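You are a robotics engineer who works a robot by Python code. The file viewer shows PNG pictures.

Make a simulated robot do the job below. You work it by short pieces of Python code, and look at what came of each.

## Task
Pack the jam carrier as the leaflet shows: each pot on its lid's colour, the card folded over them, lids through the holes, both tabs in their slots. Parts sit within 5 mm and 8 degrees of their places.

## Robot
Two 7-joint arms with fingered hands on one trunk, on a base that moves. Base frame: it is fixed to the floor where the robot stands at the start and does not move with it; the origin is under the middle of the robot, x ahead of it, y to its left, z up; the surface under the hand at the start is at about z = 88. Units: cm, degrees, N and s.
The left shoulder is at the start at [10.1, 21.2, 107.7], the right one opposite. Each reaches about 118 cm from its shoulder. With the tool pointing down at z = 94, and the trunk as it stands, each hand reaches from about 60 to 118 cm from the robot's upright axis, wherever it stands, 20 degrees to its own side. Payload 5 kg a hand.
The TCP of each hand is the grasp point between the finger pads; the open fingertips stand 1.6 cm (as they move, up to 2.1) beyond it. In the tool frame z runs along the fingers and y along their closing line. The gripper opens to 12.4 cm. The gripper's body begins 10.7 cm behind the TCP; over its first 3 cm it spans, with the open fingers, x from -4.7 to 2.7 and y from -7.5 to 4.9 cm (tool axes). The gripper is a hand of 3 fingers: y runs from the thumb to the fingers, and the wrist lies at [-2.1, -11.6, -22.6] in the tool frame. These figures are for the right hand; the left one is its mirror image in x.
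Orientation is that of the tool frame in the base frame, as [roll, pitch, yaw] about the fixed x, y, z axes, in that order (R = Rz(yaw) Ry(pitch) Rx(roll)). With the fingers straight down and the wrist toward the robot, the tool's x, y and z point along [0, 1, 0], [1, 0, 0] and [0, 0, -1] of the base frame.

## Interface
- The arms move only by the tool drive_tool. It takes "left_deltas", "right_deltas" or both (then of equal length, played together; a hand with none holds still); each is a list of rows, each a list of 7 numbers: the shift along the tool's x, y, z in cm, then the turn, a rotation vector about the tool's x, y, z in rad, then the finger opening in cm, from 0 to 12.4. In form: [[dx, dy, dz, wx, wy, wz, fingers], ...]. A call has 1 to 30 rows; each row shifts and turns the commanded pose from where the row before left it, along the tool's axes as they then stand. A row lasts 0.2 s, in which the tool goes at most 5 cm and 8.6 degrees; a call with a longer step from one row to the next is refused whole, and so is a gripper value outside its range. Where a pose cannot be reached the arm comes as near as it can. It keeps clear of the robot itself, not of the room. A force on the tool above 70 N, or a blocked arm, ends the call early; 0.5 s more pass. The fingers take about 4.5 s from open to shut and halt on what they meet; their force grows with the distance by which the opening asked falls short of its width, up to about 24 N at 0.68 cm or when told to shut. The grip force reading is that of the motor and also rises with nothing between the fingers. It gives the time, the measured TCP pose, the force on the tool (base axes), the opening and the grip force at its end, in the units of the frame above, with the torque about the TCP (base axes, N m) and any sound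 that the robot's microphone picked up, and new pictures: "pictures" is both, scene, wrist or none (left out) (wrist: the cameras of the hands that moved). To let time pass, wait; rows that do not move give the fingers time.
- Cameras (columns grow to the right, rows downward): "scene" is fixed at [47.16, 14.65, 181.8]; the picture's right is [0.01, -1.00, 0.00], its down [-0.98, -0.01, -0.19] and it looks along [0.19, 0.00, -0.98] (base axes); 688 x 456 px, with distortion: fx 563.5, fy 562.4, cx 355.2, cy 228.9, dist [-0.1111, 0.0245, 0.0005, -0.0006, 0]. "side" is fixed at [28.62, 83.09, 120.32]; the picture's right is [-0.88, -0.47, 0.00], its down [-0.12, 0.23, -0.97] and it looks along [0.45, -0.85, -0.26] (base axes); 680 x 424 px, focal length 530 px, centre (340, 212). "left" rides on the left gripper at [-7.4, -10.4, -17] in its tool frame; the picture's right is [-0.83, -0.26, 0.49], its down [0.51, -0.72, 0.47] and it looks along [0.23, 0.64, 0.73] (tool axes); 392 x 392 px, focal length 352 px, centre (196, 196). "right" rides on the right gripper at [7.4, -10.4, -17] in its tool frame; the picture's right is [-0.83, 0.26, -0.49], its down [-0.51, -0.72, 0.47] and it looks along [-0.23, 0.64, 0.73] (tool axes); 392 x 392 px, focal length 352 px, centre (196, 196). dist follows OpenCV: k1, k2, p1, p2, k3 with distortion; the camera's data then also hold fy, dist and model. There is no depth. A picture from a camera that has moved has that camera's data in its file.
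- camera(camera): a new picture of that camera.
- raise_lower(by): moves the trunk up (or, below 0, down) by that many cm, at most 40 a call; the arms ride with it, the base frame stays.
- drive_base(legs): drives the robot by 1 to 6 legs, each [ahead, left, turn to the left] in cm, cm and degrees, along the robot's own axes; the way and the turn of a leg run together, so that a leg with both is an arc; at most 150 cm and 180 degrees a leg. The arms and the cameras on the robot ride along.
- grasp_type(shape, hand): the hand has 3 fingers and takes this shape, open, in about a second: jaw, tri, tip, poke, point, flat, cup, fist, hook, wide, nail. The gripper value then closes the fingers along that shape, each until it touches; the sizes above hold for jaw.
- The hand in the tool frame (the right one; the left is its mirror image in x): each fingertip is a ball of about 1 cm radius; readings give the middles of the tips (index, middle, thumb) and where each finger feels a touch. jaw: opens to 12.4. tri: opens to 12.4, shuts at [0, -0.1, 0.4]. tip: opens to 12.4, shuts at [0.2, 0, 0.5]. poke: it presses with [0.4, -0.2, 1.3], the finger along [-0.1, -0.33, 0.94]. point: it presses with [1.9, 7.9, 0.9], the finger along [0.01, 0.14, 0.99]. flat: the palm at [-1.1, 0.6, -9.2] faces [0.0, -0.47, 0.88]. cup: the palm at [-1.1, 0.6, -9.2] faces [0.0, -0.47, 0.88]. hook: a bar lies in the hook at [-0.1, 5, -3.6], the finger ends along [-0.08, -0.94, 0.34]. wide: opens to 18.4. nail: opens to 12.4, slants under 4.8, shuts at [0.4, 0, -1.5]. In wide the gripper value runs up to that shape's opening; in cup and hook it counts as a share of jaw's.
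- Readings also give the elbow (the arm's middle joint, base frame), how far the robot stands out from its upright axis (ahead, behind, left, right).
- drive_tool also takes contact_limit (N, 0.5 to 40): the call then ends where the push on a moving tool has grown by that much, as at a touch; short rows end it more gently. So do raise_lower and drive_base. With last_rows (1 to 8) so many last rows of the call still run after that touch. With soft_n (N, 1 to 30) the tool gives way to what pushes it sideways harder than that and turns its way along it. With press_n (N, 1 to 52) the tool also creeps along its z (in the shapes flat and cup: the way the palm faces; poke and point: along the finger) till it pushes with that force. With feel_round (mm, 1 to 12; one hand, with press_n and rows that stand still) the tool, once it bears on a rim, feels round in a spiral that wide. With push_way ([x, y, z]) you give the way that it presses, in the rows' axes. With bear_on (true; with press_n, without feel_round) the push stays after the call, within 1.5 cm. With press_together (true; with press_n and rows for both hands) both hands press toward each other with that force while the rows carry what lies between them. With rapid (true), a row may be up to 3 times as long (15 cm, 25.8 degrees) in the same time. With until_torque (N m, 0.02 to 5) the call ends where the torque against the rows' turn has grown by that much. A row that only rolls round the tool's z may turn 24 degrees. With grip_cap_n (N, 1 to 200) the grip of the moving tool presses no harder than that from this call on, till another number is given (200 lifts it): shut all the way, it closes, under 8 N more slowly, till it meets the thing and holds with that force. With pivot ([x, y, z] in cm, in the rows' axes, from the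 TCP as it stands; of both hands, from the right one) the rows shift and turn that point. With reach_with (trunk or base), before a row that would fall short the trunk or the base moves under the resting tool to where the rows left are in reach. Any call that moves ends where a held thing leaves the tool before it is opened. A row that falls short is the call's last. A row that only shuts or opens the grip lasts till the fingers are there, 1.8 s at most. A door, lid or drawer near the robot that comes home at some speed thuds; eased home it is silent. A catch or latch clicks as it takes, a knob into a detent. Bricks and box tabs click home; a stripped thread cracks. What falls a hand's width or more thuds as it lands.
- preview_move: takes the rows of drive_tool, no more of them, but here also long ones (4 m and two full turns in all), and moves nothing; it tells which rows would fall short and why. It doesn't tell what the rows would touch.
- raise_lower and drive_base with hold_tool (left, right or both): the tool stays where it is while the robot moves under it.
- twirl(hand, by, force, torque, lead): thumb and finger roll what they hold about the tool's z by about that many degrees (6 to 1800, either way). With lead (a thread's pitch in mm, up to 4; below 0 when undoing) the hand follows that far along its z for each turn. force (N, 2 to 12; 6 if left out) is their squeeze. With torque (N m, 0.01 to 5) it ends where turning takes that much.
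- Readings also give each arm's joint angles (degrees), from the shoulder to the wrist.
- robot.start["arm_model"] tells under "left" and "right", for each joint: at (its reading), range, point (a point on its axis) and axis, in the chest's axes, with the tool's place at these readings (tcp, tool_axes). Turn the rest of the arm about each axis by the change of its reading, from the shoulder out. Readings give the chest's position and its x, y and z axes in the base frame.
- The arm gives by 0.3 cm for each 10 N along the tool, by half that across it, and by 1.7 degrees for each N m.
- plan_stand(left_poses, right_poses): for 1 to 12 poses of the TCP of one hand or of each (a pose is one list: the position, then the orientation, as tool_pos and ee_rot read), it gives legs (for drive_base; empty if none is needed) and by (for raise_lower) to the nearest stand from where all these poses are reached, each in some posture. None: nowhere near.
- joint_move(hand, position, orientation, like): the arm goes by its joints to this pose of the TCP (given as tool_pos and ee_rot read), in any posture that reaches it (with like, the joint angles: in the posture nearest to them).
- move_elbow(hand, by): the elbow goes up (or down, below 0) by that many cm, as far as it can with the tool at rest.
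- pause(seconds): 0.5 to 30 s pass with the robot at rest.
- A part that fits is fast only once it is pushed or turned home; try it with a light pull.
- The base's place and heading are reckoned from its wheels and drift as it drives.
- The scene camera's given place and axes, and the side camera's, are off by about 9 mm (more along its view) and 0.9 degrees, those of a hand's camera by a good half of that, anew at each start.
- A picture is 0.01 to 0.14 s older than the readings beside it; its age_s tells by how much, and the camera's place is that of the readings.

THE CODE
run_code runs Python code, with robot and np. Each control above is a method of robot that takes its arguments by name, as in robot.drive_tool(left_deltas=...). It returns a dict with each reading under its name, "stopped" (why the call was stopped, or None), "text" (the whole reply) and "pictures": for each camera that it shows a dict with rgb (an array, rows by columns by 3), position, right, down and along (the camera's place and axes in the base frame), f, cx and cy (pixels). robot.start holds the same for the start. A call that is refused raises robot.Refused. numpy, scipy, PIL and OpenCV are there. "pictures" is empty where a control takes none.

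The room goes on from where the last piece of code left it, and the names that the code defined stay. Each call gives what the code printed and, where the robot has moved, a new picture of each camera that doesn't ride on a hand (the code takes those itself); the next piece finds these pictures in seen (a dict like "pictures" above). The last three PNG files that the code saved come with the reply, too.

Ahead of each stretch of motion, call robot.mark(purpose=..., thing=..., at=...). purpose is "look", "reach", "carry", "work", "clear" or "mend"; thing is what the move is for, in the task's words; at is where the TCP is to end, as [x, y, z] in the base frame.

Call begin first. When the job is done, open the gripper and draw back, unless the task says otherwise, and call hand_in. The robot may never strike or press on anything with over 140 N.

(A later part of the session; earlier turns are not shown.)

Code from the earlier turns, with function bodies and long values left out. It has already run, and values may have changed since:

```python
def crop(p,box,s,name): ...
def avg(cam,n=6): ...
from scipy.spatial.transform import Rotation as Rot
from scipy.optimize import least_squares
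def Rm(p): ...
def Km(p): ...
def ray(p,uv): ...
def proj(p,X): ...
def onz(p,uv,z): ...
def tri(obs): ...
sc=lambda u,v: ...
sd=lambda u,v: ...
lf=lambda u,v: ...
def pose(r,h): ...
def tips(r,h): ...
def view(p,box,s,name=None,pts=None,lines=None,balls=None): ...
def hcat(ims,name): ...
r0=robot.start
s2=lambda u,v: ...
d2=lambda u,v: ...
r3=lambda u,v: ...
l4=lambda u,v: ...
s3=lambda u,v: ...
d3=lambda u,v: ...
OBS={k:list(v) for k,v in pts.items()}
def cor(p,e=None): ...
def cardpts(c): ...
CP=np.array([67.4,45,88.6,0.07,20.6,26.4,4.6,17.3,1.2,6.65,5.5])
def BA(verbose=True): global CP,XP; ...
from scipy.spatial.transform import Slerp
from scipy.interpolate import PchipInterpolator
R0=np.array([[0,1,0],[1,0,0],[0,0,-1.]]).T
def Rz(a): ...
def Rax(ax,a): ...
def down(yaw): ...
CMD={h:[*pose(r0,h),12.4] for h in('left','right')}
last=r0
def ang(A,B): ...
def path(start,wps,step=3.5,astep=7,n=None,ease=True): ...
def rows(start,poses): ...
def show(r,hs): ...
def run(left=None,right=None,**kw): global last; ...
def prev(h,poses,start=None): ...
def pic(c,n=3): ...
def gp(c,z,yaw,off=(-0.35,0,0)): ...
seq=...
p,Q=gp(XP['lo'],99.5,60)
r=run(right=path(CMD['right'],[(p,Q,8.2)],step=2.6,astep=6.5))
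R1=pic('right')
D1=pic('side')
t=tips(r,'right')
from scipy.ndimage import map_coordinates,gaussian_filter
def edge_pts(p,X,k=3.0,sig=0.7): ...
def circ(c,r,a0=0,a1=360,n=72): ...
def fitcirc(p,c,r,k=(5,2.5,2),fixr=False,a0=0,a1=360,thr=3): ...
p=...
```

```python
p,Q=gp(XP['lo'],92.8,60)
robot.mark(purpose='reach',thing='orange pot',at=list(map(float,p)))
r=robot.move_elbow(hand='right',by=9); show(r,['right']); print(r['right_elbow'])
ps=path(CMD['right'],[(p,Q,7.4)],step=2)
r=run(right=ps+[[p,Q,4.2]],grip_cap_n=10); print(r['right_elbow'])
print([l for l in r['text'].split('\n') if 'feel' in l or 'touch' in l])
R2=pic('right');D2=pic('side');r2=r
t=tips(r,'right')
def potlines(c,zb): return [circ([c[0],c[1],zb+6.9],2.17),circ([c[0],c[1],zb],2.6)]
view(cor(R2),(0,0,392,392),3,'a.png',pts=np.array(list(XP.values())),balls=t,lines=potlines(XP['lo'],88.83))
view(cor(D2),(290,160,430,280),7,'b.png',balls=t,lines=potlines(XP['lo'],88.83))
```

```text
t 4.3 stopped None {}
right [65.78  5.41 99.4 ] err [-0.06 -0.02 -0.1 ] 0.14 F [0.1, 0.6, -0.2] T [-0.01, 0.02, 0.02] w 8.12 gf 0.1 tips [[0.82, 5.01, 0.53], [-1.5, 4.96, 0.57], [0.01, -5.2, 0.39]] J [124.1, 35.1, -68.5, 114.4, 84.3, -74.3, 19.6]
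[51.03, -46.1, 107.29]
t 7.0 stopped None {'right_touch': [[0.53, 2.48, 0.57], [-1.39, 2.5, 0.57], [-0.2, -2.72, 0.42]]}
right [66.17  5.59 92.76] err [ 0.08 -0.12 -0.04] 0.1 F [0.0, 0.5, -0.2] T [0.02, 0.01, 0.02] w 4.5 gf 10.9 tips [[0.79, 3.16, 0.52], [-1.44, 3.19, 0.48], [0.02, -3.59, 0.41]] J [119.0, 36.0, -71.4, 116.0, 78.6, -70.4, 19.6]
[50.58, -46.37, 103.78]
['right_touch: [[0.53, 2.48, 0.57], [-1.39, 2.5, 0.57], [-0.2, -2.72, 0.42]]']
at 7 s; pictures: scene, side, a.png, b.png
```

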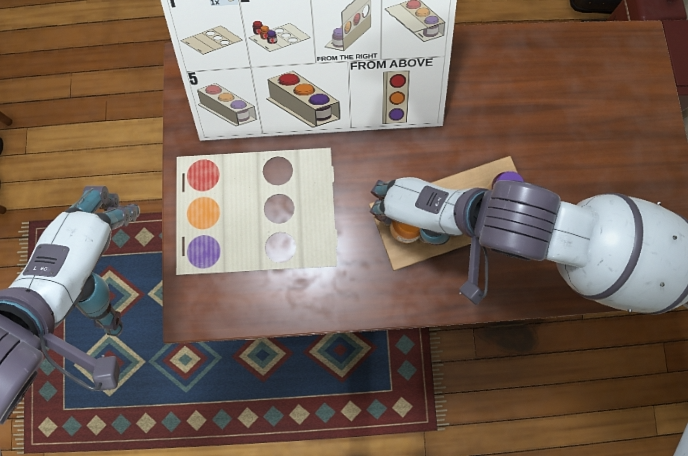

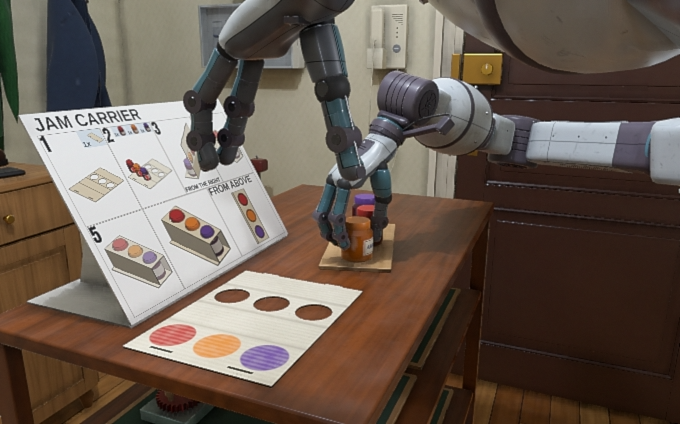

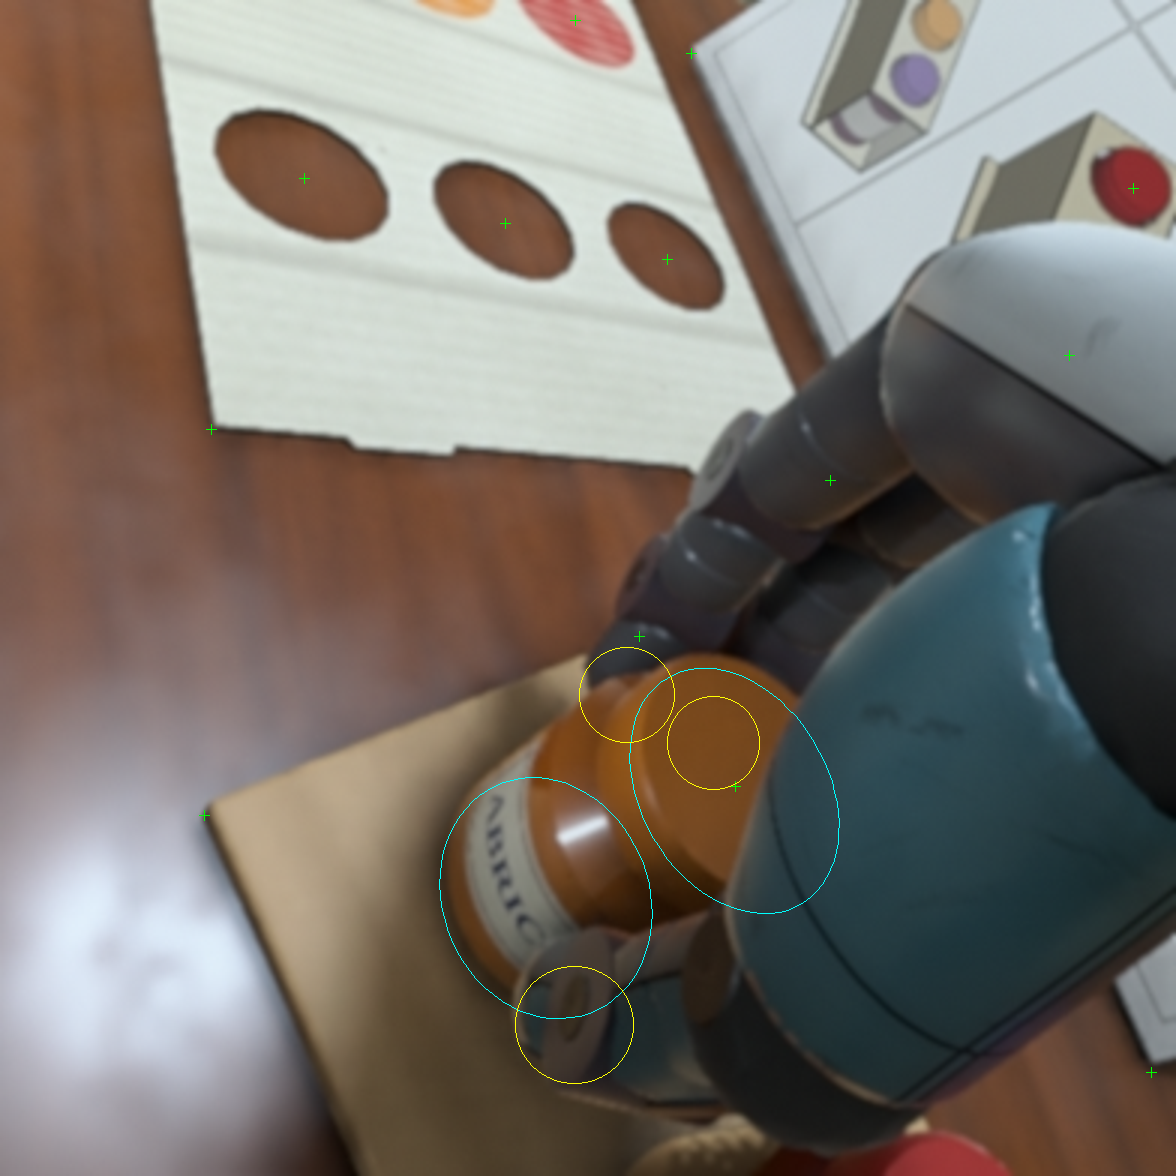

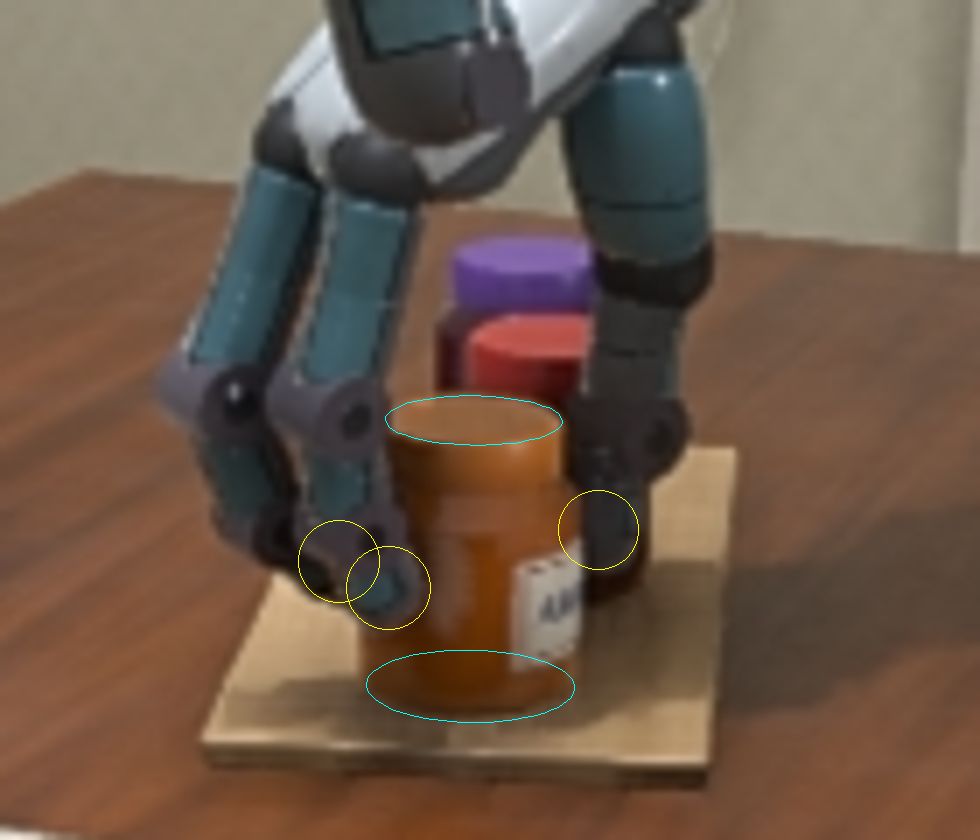

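```python
def centre(r,h='right'):
    T=np.array(r[h+'_touch'],float)[:,:2]
    s=least_squares(lambda x:np.linalg.norm(T-x[:2],axis=1)-x[2],[0,0,2.7]);return s.x
cc=centre(r2);print(cc)
pp,Q2=gp(XP['org'],93.1,68,(cc[0],cc[1],0))
robot.mark(purpose='carry',thing='orange pot',at=list(map(float,pp-[0,0,.8])))
p0,Q0,_=CMD['right']
r=run(right=path(CMD['right'],[(p0+[0,0.5,3],Q0,4.2),((p0+pp)/2+[0,0,4.5],down(64),4.2),(pp+[0,-1,2.5],Q2,4.2),(pp,Q2,4.2)],step=2.8)); print(r['right_elbow'],centre(r))
R3=pic('right');D3=pic('side');L3=pic('left');r3_=r
def potpos(r):
    p,Q=pose(r,'right');c=centre(r);return p+Q@np.array([c[0],c[1],0])
c=potpos(r);zb=c[2]-3.93;print(c,zb)
A=np.array(list(XP.values()))
view(cor(R3),(0,0,392,392),3,'a.png',pts=A,lines=potlines(c,zb))
hcat([view(cor(D3),(140,270,300,400),5,pts=A,lines=potlines(c,zb)),view(cor(L3),(200,160,392,350),4,pts=A,lines=potlines(c,zb))],'b.png')
```

```text
[-0.46 -0.03  2.7 ]
t 11.0 stopped None {'right_touch': [[0.63, 2.52, 0.52], [-1.28, 2.45, 0.54], [-0.09, -2.71, 0.38]]}
right [67.77 40.08 93.11] err [-0.03 -0.16  0.01] 0.17 F [1.1, -0.2, -3.1] T [0.02, -0.04, 0.01] w 4.5 gf 9.8 tips [[0.79, 3.16, 0.52], [-1.63, 3.22, 0.44], [0.02, -3.59, 0.41]] J [131.9, -3.3, -86.7, 80.6, 83.4, -58.5, 19.0]
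[57.47, -14.47, 112.37] [-0.23 -0.03  2.69]
[67.98 39.97 93.11] 89.18036167932978
at 11 s; pictures: scene, side, a.png, b.png
```

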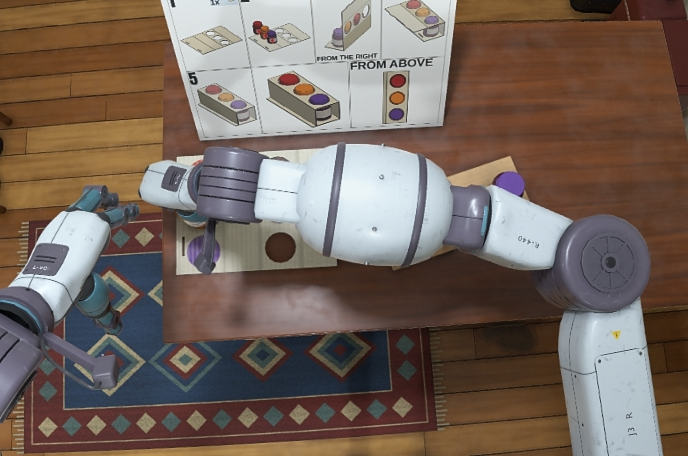

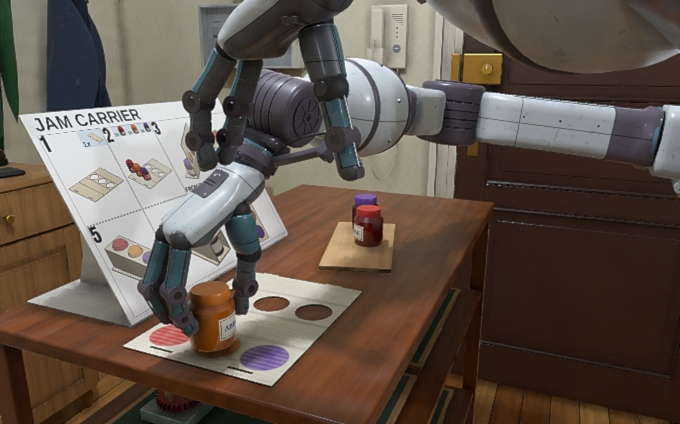

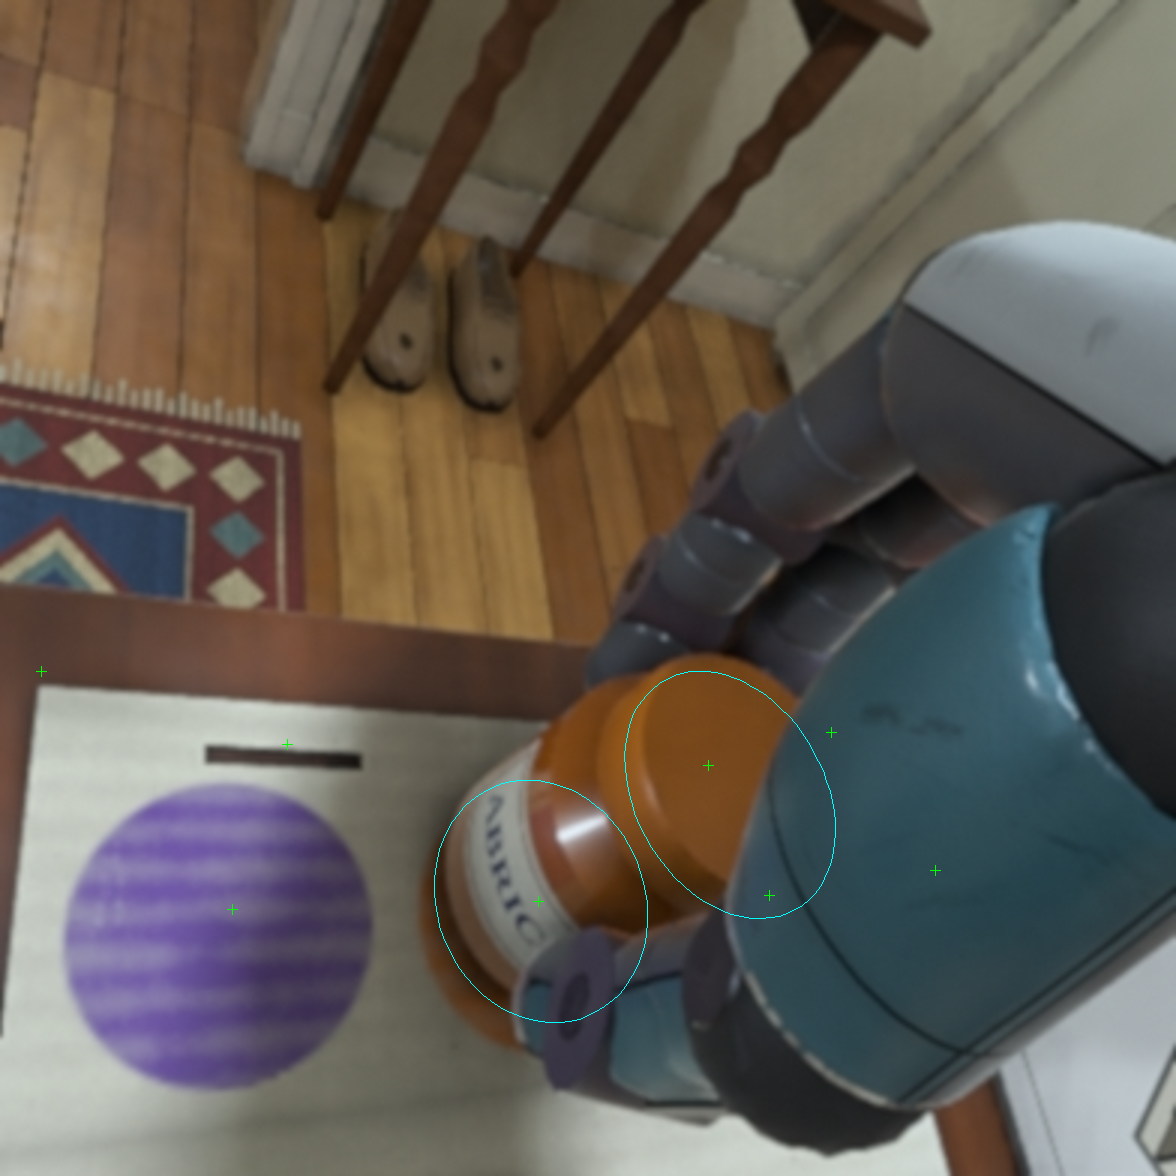

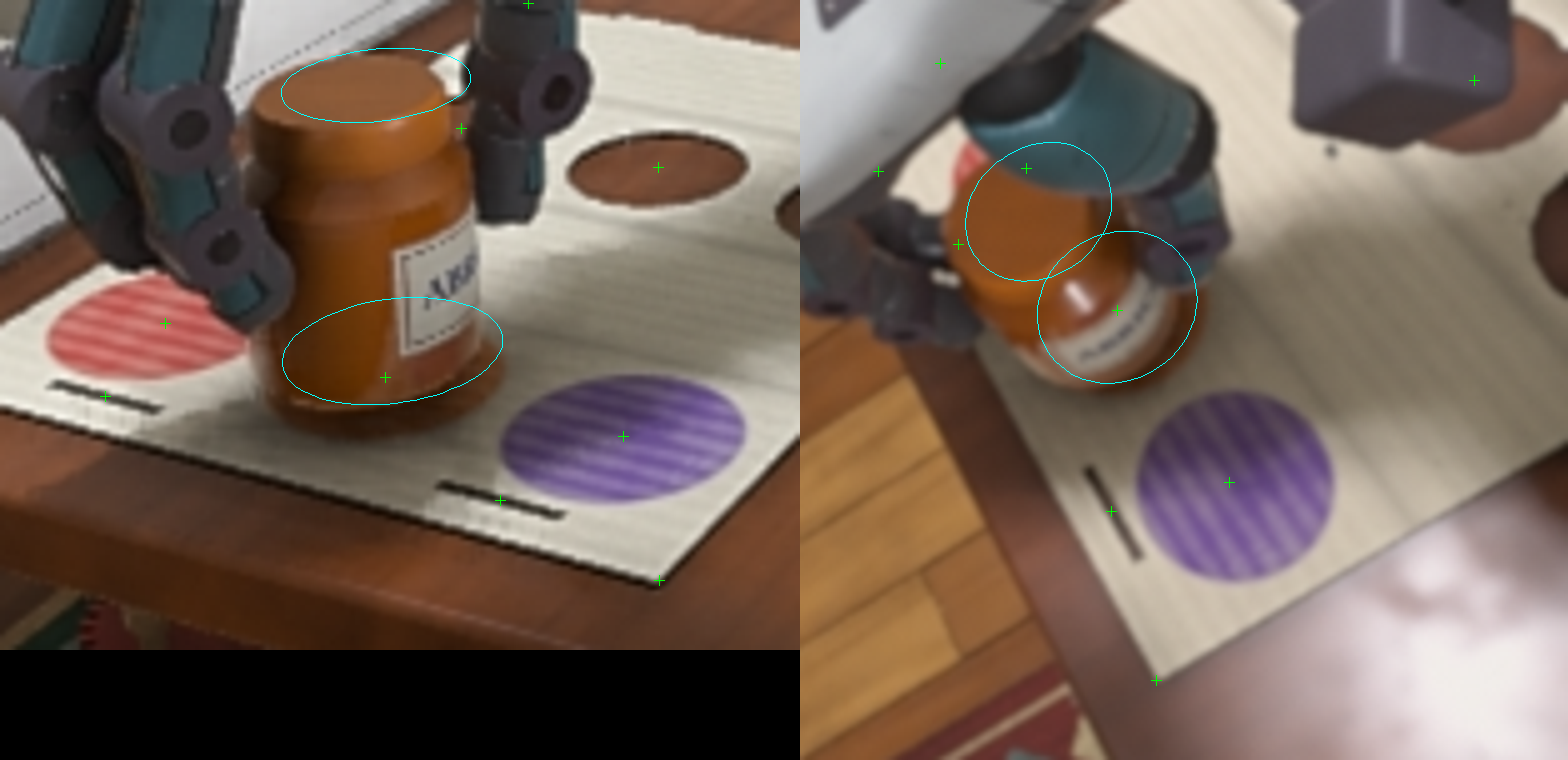

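```python
def addcirc(k,p,uv):
    c0=onz(cor(p),uv,XP[k][2])[0]
    c,rr,e=fitcirc(p,c0,{'h':2.55}.get(k[0],2.8),k=(3,1.5));u2=proj(cor(p),c)[0];print(k,c,round(rr,2),round(e,3));OBS[k].append((p,u2))
for k,uv in dict(NR=(213,426),bNL=(207,809),lfBL=(695,51),lfr2=(1133,186),lfBR=(1153,1066)).items(): OBS[k].append((R2,r3(*uv)))
for k,uv in dict(h1=(666,256),h2=(503,220),h3=(302,174)).items(): addcirc(k,R2,r3(*uv))
for k,uv in dict(NL=(38,685),s2=(284,757)).items(): OBS[k].append((R3,r3(*uv)))
addcirc('pur',R3,r3(219,935))
BA()
A=np.array(list(XP.values()))
zb=c[2]-(92.76-XP['bFL'][2])
hcat([view(cor(R2),(0,180,300,392),2.8,pts=A,lines=potlines(potpos(r2),XP['bFL'][2]),balls=tips(r2,'right')),view(cor(R3),(0,180,300,392),2.8,pts=A,lines=potlines(c,zb))],'a.png')
hcat([view(cor(D3),(140,270,300,400),5,pts=A,lines=potlines(c,zb),balls=tips(r3_,'right')),view(cor(L3),(200,160,392,350),4,pts=A,lines=potlines(c,zb))],'b.png')
```

```text
h1 [76.03 27.91 88.39] 2.51 0.018
h2 [69.37 27.36 88.39] 2.53 0.015
h3 [62.69 26.81 88.39] 2.54 0.011
pur [61.52 39.16 88.39] 2.84 0.006
cost 30.090034224494772 209
scene [ 0.27 -0.16  1.08] [ 0.3   0.42 -1.05]
side [ 0.48 -0.76 -0.21] [-0.12 -0.19 -0.23]
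left [ 0.2  -0.43  0.13] [ 0.23  0.21 -0.03]
right [-0.2  -0.04  0.44] [0.17 0.02 0.28]
card [67.72 44.05 88.85  0.08 20.54 26.61  4.64 17.41  1.24  6.61  5.54] yaw 4.808998665623991 sig [0.08 0.09 0.24]
bFL [70.24 11.63 89.29] [0.08 0.09 0.25]
bNL [59.17  7.27 89.29] [0.07 0.09 0.25]
bNR [ 68.39 -16.85  89.29] [0.1  0.12 0.25]
bFR [ 79.56 -12.61  89.29] [0.08 0.08 0.25]
lo [66.3   5.27 96.  ] [0.08 0.09 0.25]
lr [67.92 -2.71 96.  ] [0.1  0.11 0.25]
lp [ 72.38 -10.62  96.  ] [0.1  0.11 0.25]
lfBL [80.85 41.06 88.95] [0.1  0.11 0.25]
lfBR [84.73 -0.96 88.95] [0.08 0.08 0.25]
lfTR [ 99.7    0.38 115.15] [0.2  0.1  0.27]
lfred [88.78  7.7  97.63] [0.11 0.09 0.27]
lfr2 [87.91 24.96 98.77] [0.1  0.11 0.25]
lfp2 [86.26 20.27 95.15] [0.12 0.11 0.26]
at 11 s; pictures: a.png, b.png
```

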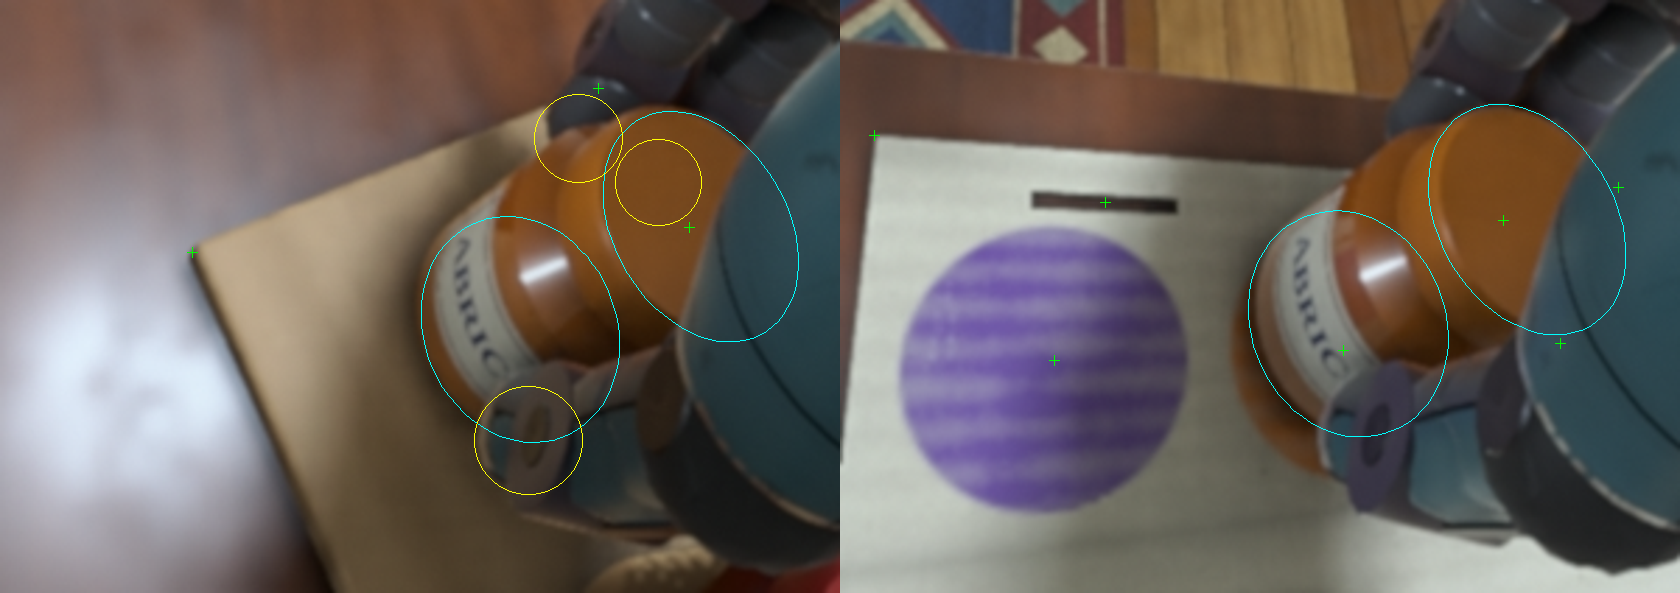

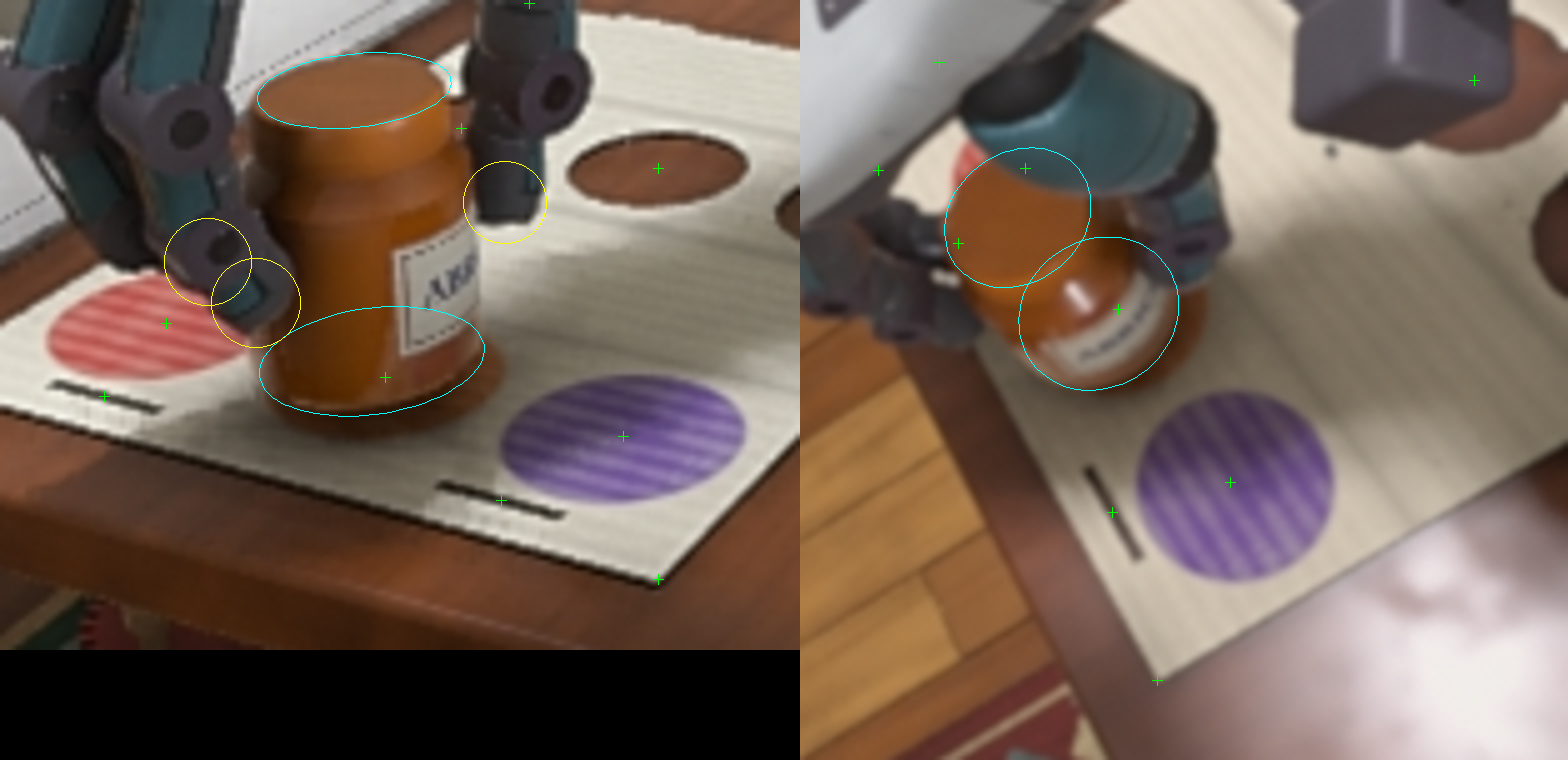

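```python
OFF=np.array([-0.35,-0.03,0])
pm,Qm=pose(last,'right');c=pm+Qm@OFF
d=XP['org']-c;d[2]=0;print(XP['org'],d)
p0,Q,g=CMD['right']
r=run(right=[[p0+d*.6+[0,0,-.15],Q,g],[p0+d+[0,0,-.4],Q,g],[p0+d+[0,0,-.6],Q,g],[p0+d+[0,0,-.75],Q,g],[p0+d+[0,0,-.85],Q,g]],contact_limit=4)
D4=pic('side');L4=pic('left');R4=pic('right')
ln=potlines(XP['org'],CP[2])
hcat([view(cor(D4),(170,270,270,380),6,lines=ln),view(cor(L4),(220,180,330,280),6,lines=ln),view(cor(R4),(120,200,290,370),3.5,lines=ln)],'b.png')
```

```text
[68.11 39.43 88.85] [ 0.02 -0.49  0.  ]
t 12.2 stopped None {'right_touch': [[0.57, 2.63, 0.55], [-1.37, 2.46, 0.43], [-0.11, -2.65, 0.33]]}
right [67.69 39.57 92.22] err [-0.13 -0.18 -0.03] 0.14 F [-0.5, 0.3, -1.3] T [0.05, 0.0, 0.04] w 4.5 gf 10.0 tips [[0.79, 3.16, 0.52], [-1.63, 3.22, 0.44], [-0.03, -3.47, 0.41]] J [131.2, -2.6, -87.0, 81.5, 82.6, -58.1, 19.3]
at 12 s; pictures: scene, side, b.png
```

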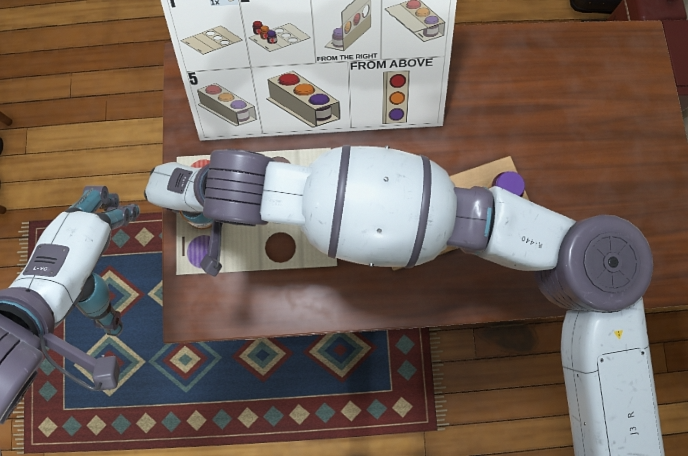

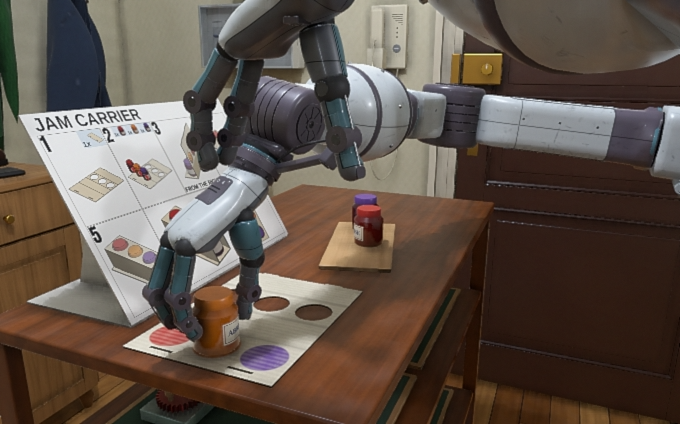

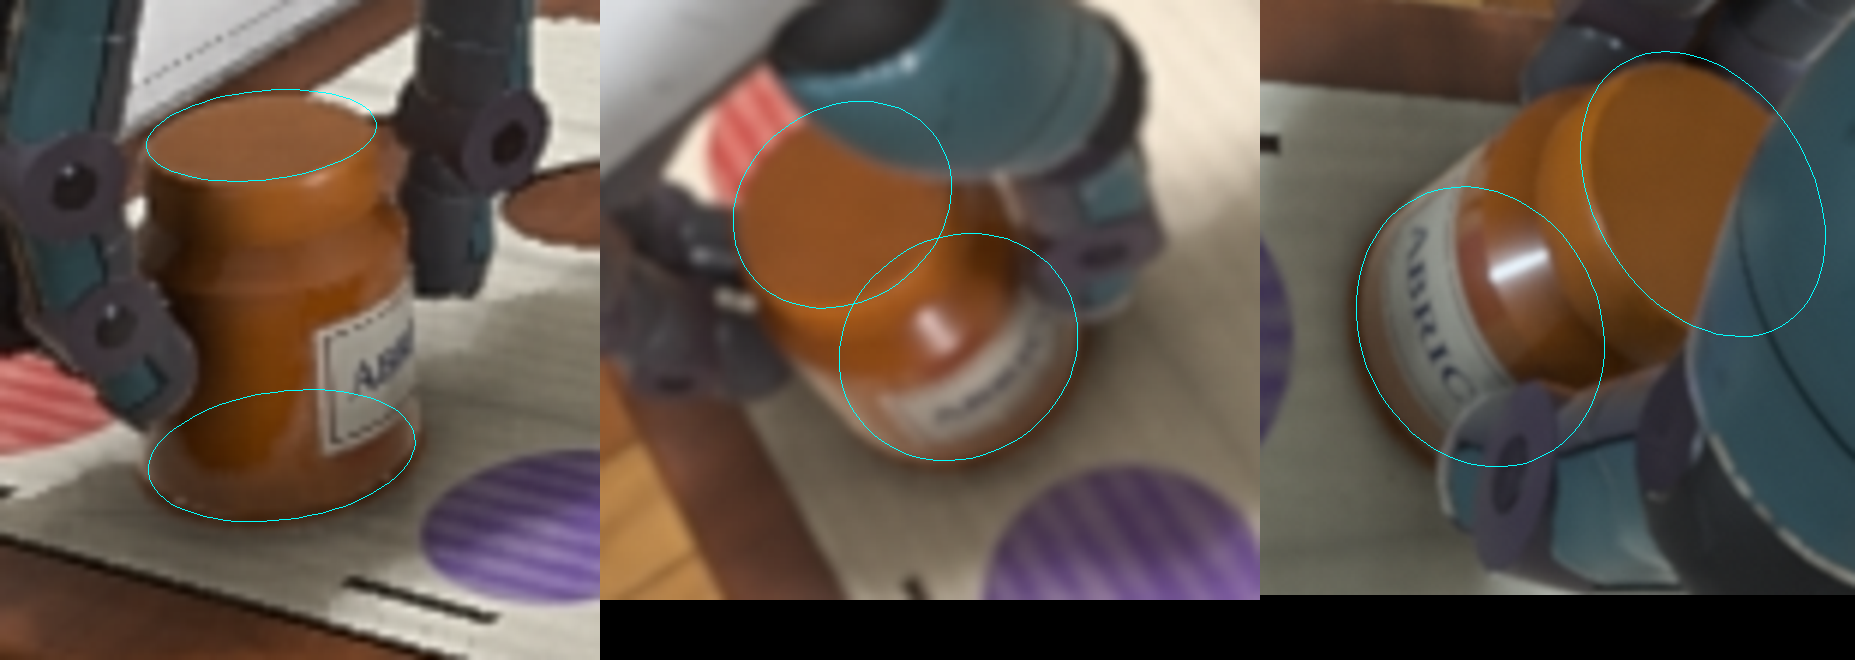

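```python
def release():
    p0,Q,g=CMD['right']
    robot.mark(purpose='clear',thing=THING,at=list(map(float,p0+[0,0,6.5])))
    return run(right=[[p0+[0,0,-.05],Q,g],[p0+[0,0,-.05],Q,7.4]])
def fetch(k):
    p0,Q,g=CMD['right'];p,Q=gp(XP[k],92.8,68,OFF)
    robot.mark(purpose='reach',thing=THING,at=list(map(float,p)))
    up=lambda q,z:np.array([q[0],q[1],z])
    ps=path(CMD['right'],[(up(p0,97.5),Q,7.4),(up(p0*.9+p*.1,100.5),Q,7.4),(up(p0*.1+p*.9,101),Q,7.4),(up(p,98),Q,7.4),(p,Q,7.4)],step=2.7)
    return run(right=ps+[[p,Q,7.4],[p,Q,4.2]])
def carry(k):
    p0,Q,g=CMD['right'];pp,Q=gp(XP[k],93.0,68,OFF);pp=pp+[.08,.16,0]
    robot.mark(purpose='carry',thing=THING,at=list(map(float,pp-[0,0,.8])))
    return run(right=path(CMD['right'],[(p0+[0,0.5,3],Q,g),((p0+pp)/2+[0,0,4.5],Q,g),(pp+[0,-7,3.5],Q,g),(pp+[0,-1,2],Q,g),(pp,Q,g)],step=2.8))
def check(k,zb=None,c=None):
    global D4,L4,R4
    D4=pic('side');L4=pic('left');R4=pic('right')
    ln=potlines(XP[k] if c is None else c,zb or CP[2]);ims=[]
    for p,hw in((D4,55),(L4,55),(R4,90)):
        u,v=proj(cor(p),XP[k]+[0,0,3.5])[0].astype(int);ims.append(view(cor(p),(u-hw,v-hw,u+hw,v+hw),300/hw,lines=ln))
    hcat(ims,'b.png')
THING='orange pot';release()
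THING='red pot';r=fetch('lr');print(centre(r));check('org')
```

```text
t 13.9 stopped None {}
right [67.73 39.56 92.07] err [-0.09 -0.19 -0.13] 0.14 F [0.4, 0.7, 0.5] T [-0.01, 0.03, 0.02] w 7.37 gf 0.0 tips [[0.85, 4.6, 0.53], [-1.62, 4.64, 0.51], [0.0, -4.78, 0.35]] J [131.1, -2.7, -87.0, 81.4, 82.6, -58.1, 19.2]
t 20.4 stopped None {'right_touch': [[0.72, 2.61, 0.47], [-1.23, 2.43, 0.43], [-0.14, -2.61, 0.3]]}
right [67.69 -2.76 92.74] err [ 0.09 -0.21 -0.06] 0.14 F [-0.7, -0.3, 0.7] T [0.01, 0.0, 0.01] w 4.74 gf 9.7 tips [[0.91, 3.26, 0.47], [-1.61, 3.2, 0.37], [0.01, -3.44, 0.31]] J [128.1, 46.4, -82.1, 114.1, 94.5, -60.8, 0.0]
[-0.03  0.05  2.66]
at 20 s; pictures: scene, side, b.png
```

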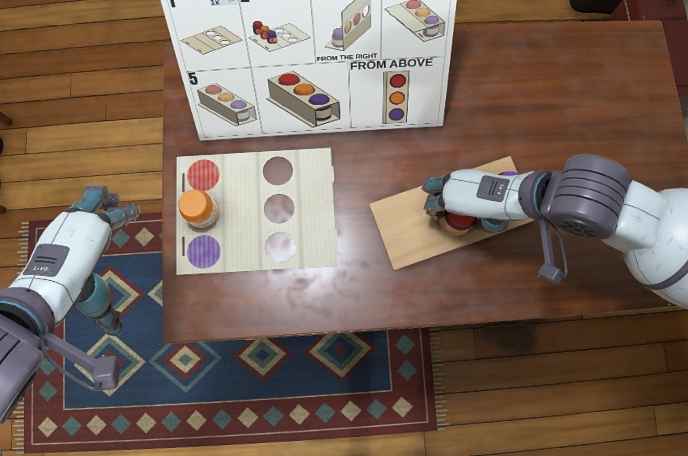

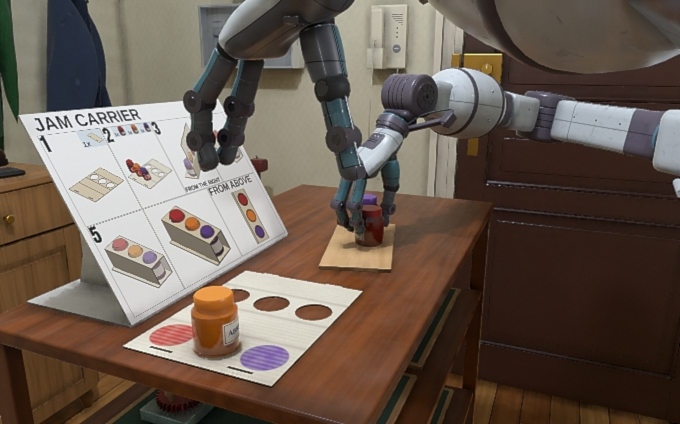

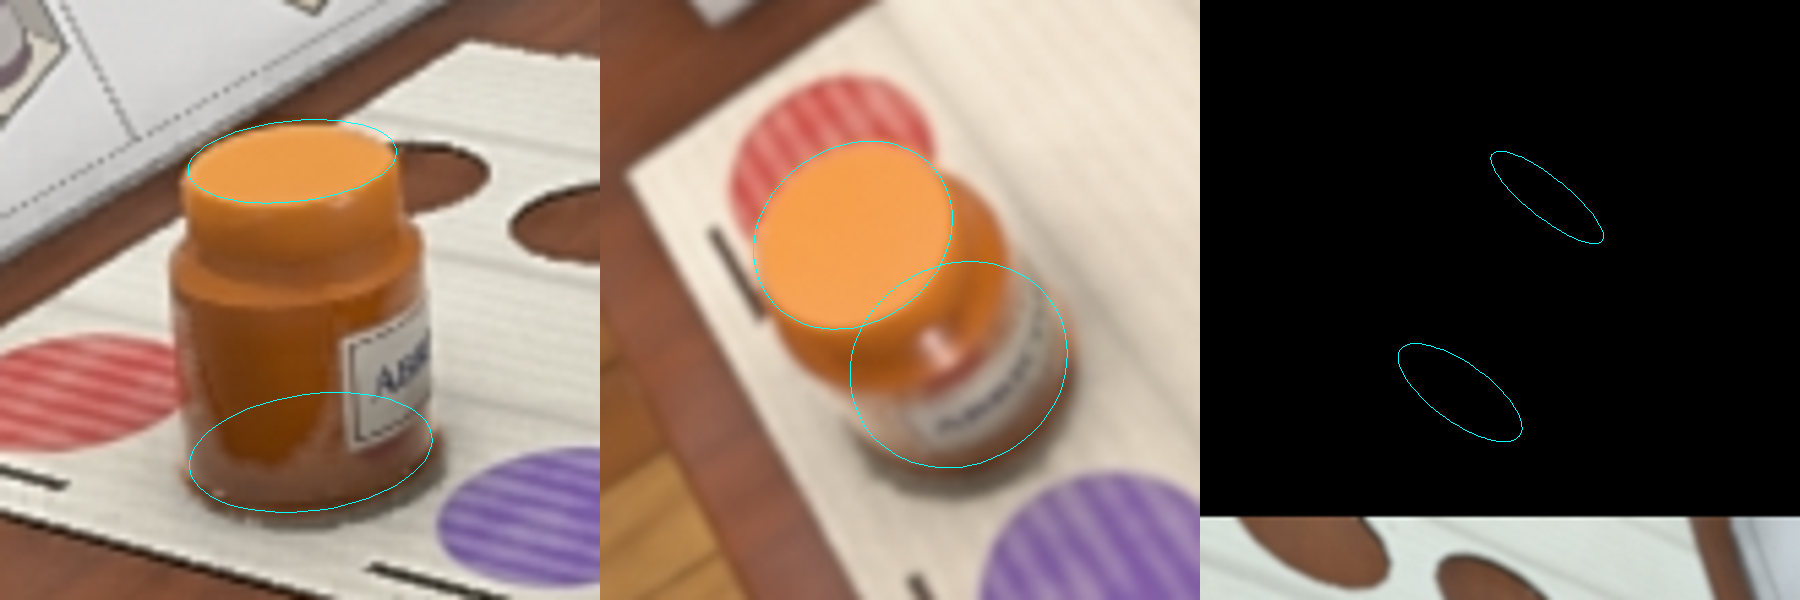

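```python
r=carry('red');pm,Qm=pose(r,'right');print(pm+Qm@OFF,XP['red'],centre(r))
check('red',zb=pm[2]-(92.74-XP['bFL'][2]))
```

```text
t 25.0 stopped None {'right_touch': [[0.77, 2.58, 0.54], [-1.23, 2.47, 0.4], [-0.1, -2.72, 0.32]]}
right [74.43 40.21 92.89] err [-0.03 -0.09 -0.11] 0.1 F [0.2, -0.2, -2.0] T [-0.02, -0.01, -0.02] w 4.65 gf 10.0 tips [[0.78, 3.34, 0.46], [-1.61, 3.2, 0.37], [0.01, -3.44, 0.31]] J [130.9, -5.7, -85.9, 68.8, 87.8, -58.3, 7.9]
[74.74 40.05 92.89] [74.7  39.98 88.85] [-0.09 -0.    2.72]
at 25 s; pictures: scene, side, b.png
```

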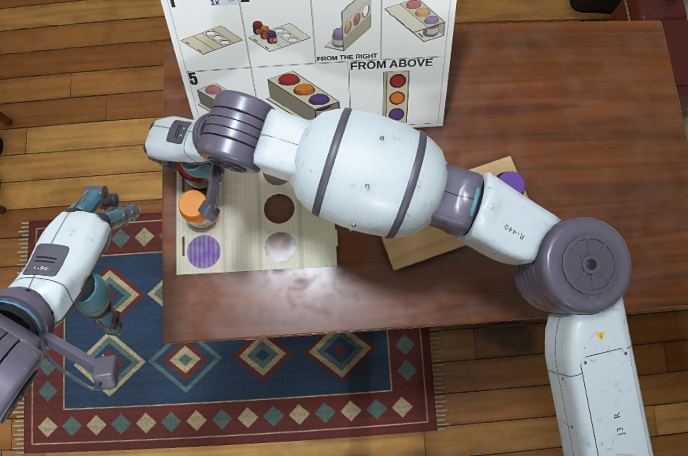

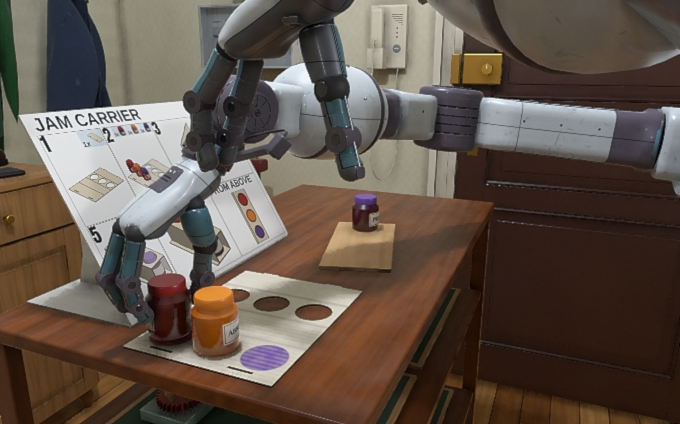

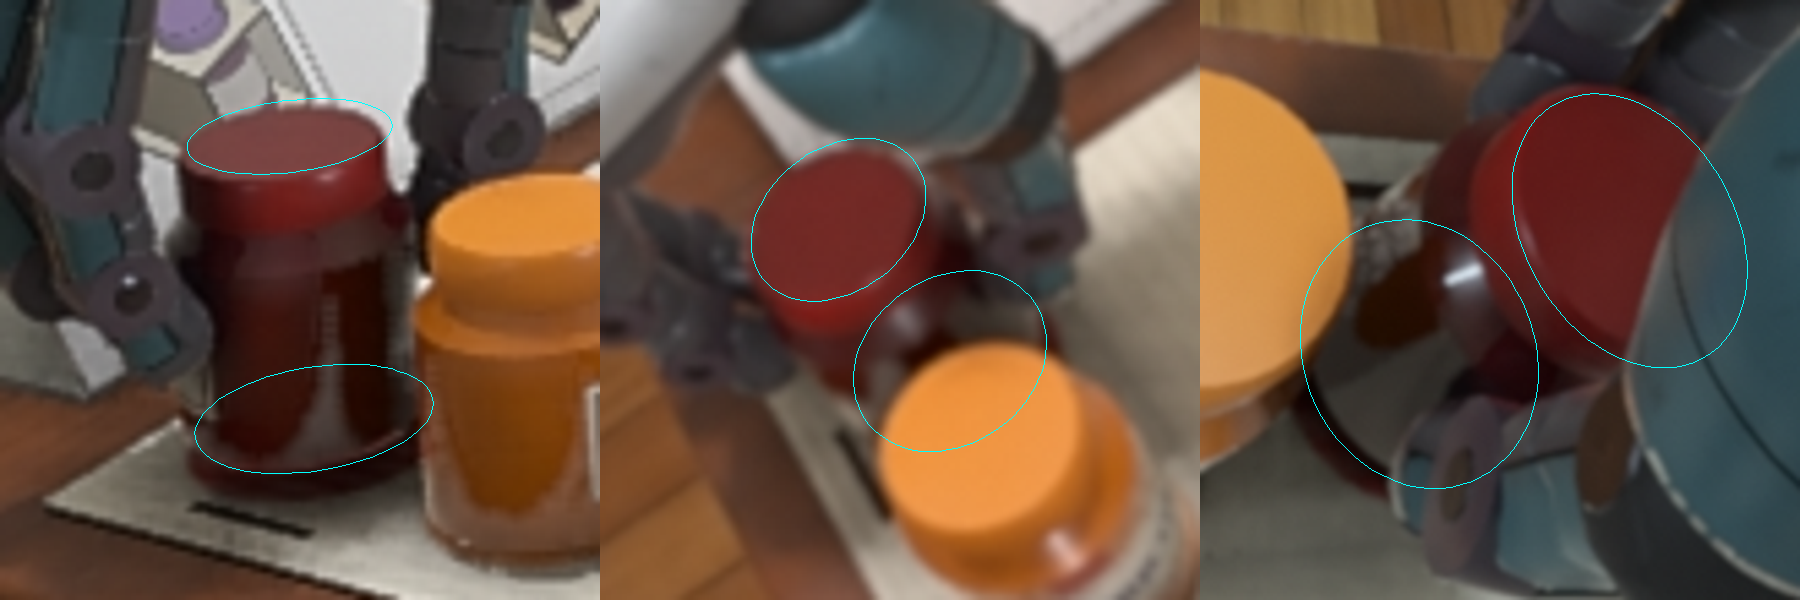

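```python
def setdown(d):
    p0,Q,g=CMD['right'];d=np.array([d[0],d[1],0]);z=lambda v:np.array([0,0,v-p0[2]])
    return run(right=[[p0+d+z(v),Q,g] for v in(92.7,92.45,92.3,92.2)],contact_limit=5)
setdown((-.04,-.08));release()
THING='purple pot';r=fetch('lp');print(centre(r))
assert len(r['right_touch'])==3
r=carry('pur');pm,Qm=pose(r,'right');print(pm+Qm@OFF,XP['pur'],centre(r))
check('pur',zb=pm[2]-(92.74-XP['bFL'][2]))
```

```text
t 26.2 stopped None {'right_touch': [[0.73, 2.49, 0.49], [-1.21, 2.36, 0.42], [-0.18, -2.63, 0.39]]}
right [74.41 40.16 92.3 ] err [-0.01 -0.06  0.1 ] 0.22 F [-0.2, -1.2, 1.6] T [-0.01, 0.06, 0.01] w 4.59 gf 10.3 tips [[0.78, 3.34, 0.46], [-1.61, 3.2, 0.37], [-0.06, -3.52, 0.36]] J [130.4, -5.5, -86.1, 69.3, 87.3, -57.9, 8.2]
t 27.8 stopped None {}
right [74.54 39.94 92.07] err [ 0.12 -0.28 -0.08] 0.14 F [0.1, 0.7, 0.7] T [0.01, 0.01, -0.01] w 7.18 gf 0.0 tips [[0.96, 4.66, 0.57], [-1.63, 4.63, 0.45], [0.04, -4.74, 0.39]] J [130.3, -5.5, -86.2, 69.3, 87.2, -57.8, 8.2]
t 34.9 stopped None {'right_touch': [[0.73, 2.74, 0.6], [-1.24, 2.62, 0.39], [-0.14, -2.5, 0.24]]}
right [ 72.23 -10.65  92.65] err [ 0.16 -0.19 -0.15] 0.1 F [-0.2, -0.6, 0.5] T [-0.04, 0.01, 0.02] w 4.8 gf 9.6 tips [[0.9, 3.36, 0.46], [-1.54, 3.37, 0.42], [0.07, -3.38, 0.22]] J [126.7, 51.6, -81.0, 107.6, 100.7, -62.5, -13.1]
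[-0.1   0.19  2.69]
t 39.9 stopped None {'right_touch': [[0.75, 2.71, 0.55], [-1.17, 2.65, 0.39], [-0.15, -2.6, 0.34]]}
right [61.39 39.03 92.79] err [ 0.11 -0.16 -0.21] 0.0 F [0.6, 0.5, -2.3] T [0.0, -0.02, 0.0] w 4.74 gf 9.8 tips [[0.9, 3.36, 0.46], [-1.54, 3.37, 0.42], [0.01, -3.43, 0.41]] J [134.1, -1.0, -88.5, 91.5, 80.3, -58.0, 29.4]
[61.7  38.87 92.79] [61.51 38.87 88.85] [-0.13  0.13  2.73]
at 40 s; pictures: scene, side, b.png
```

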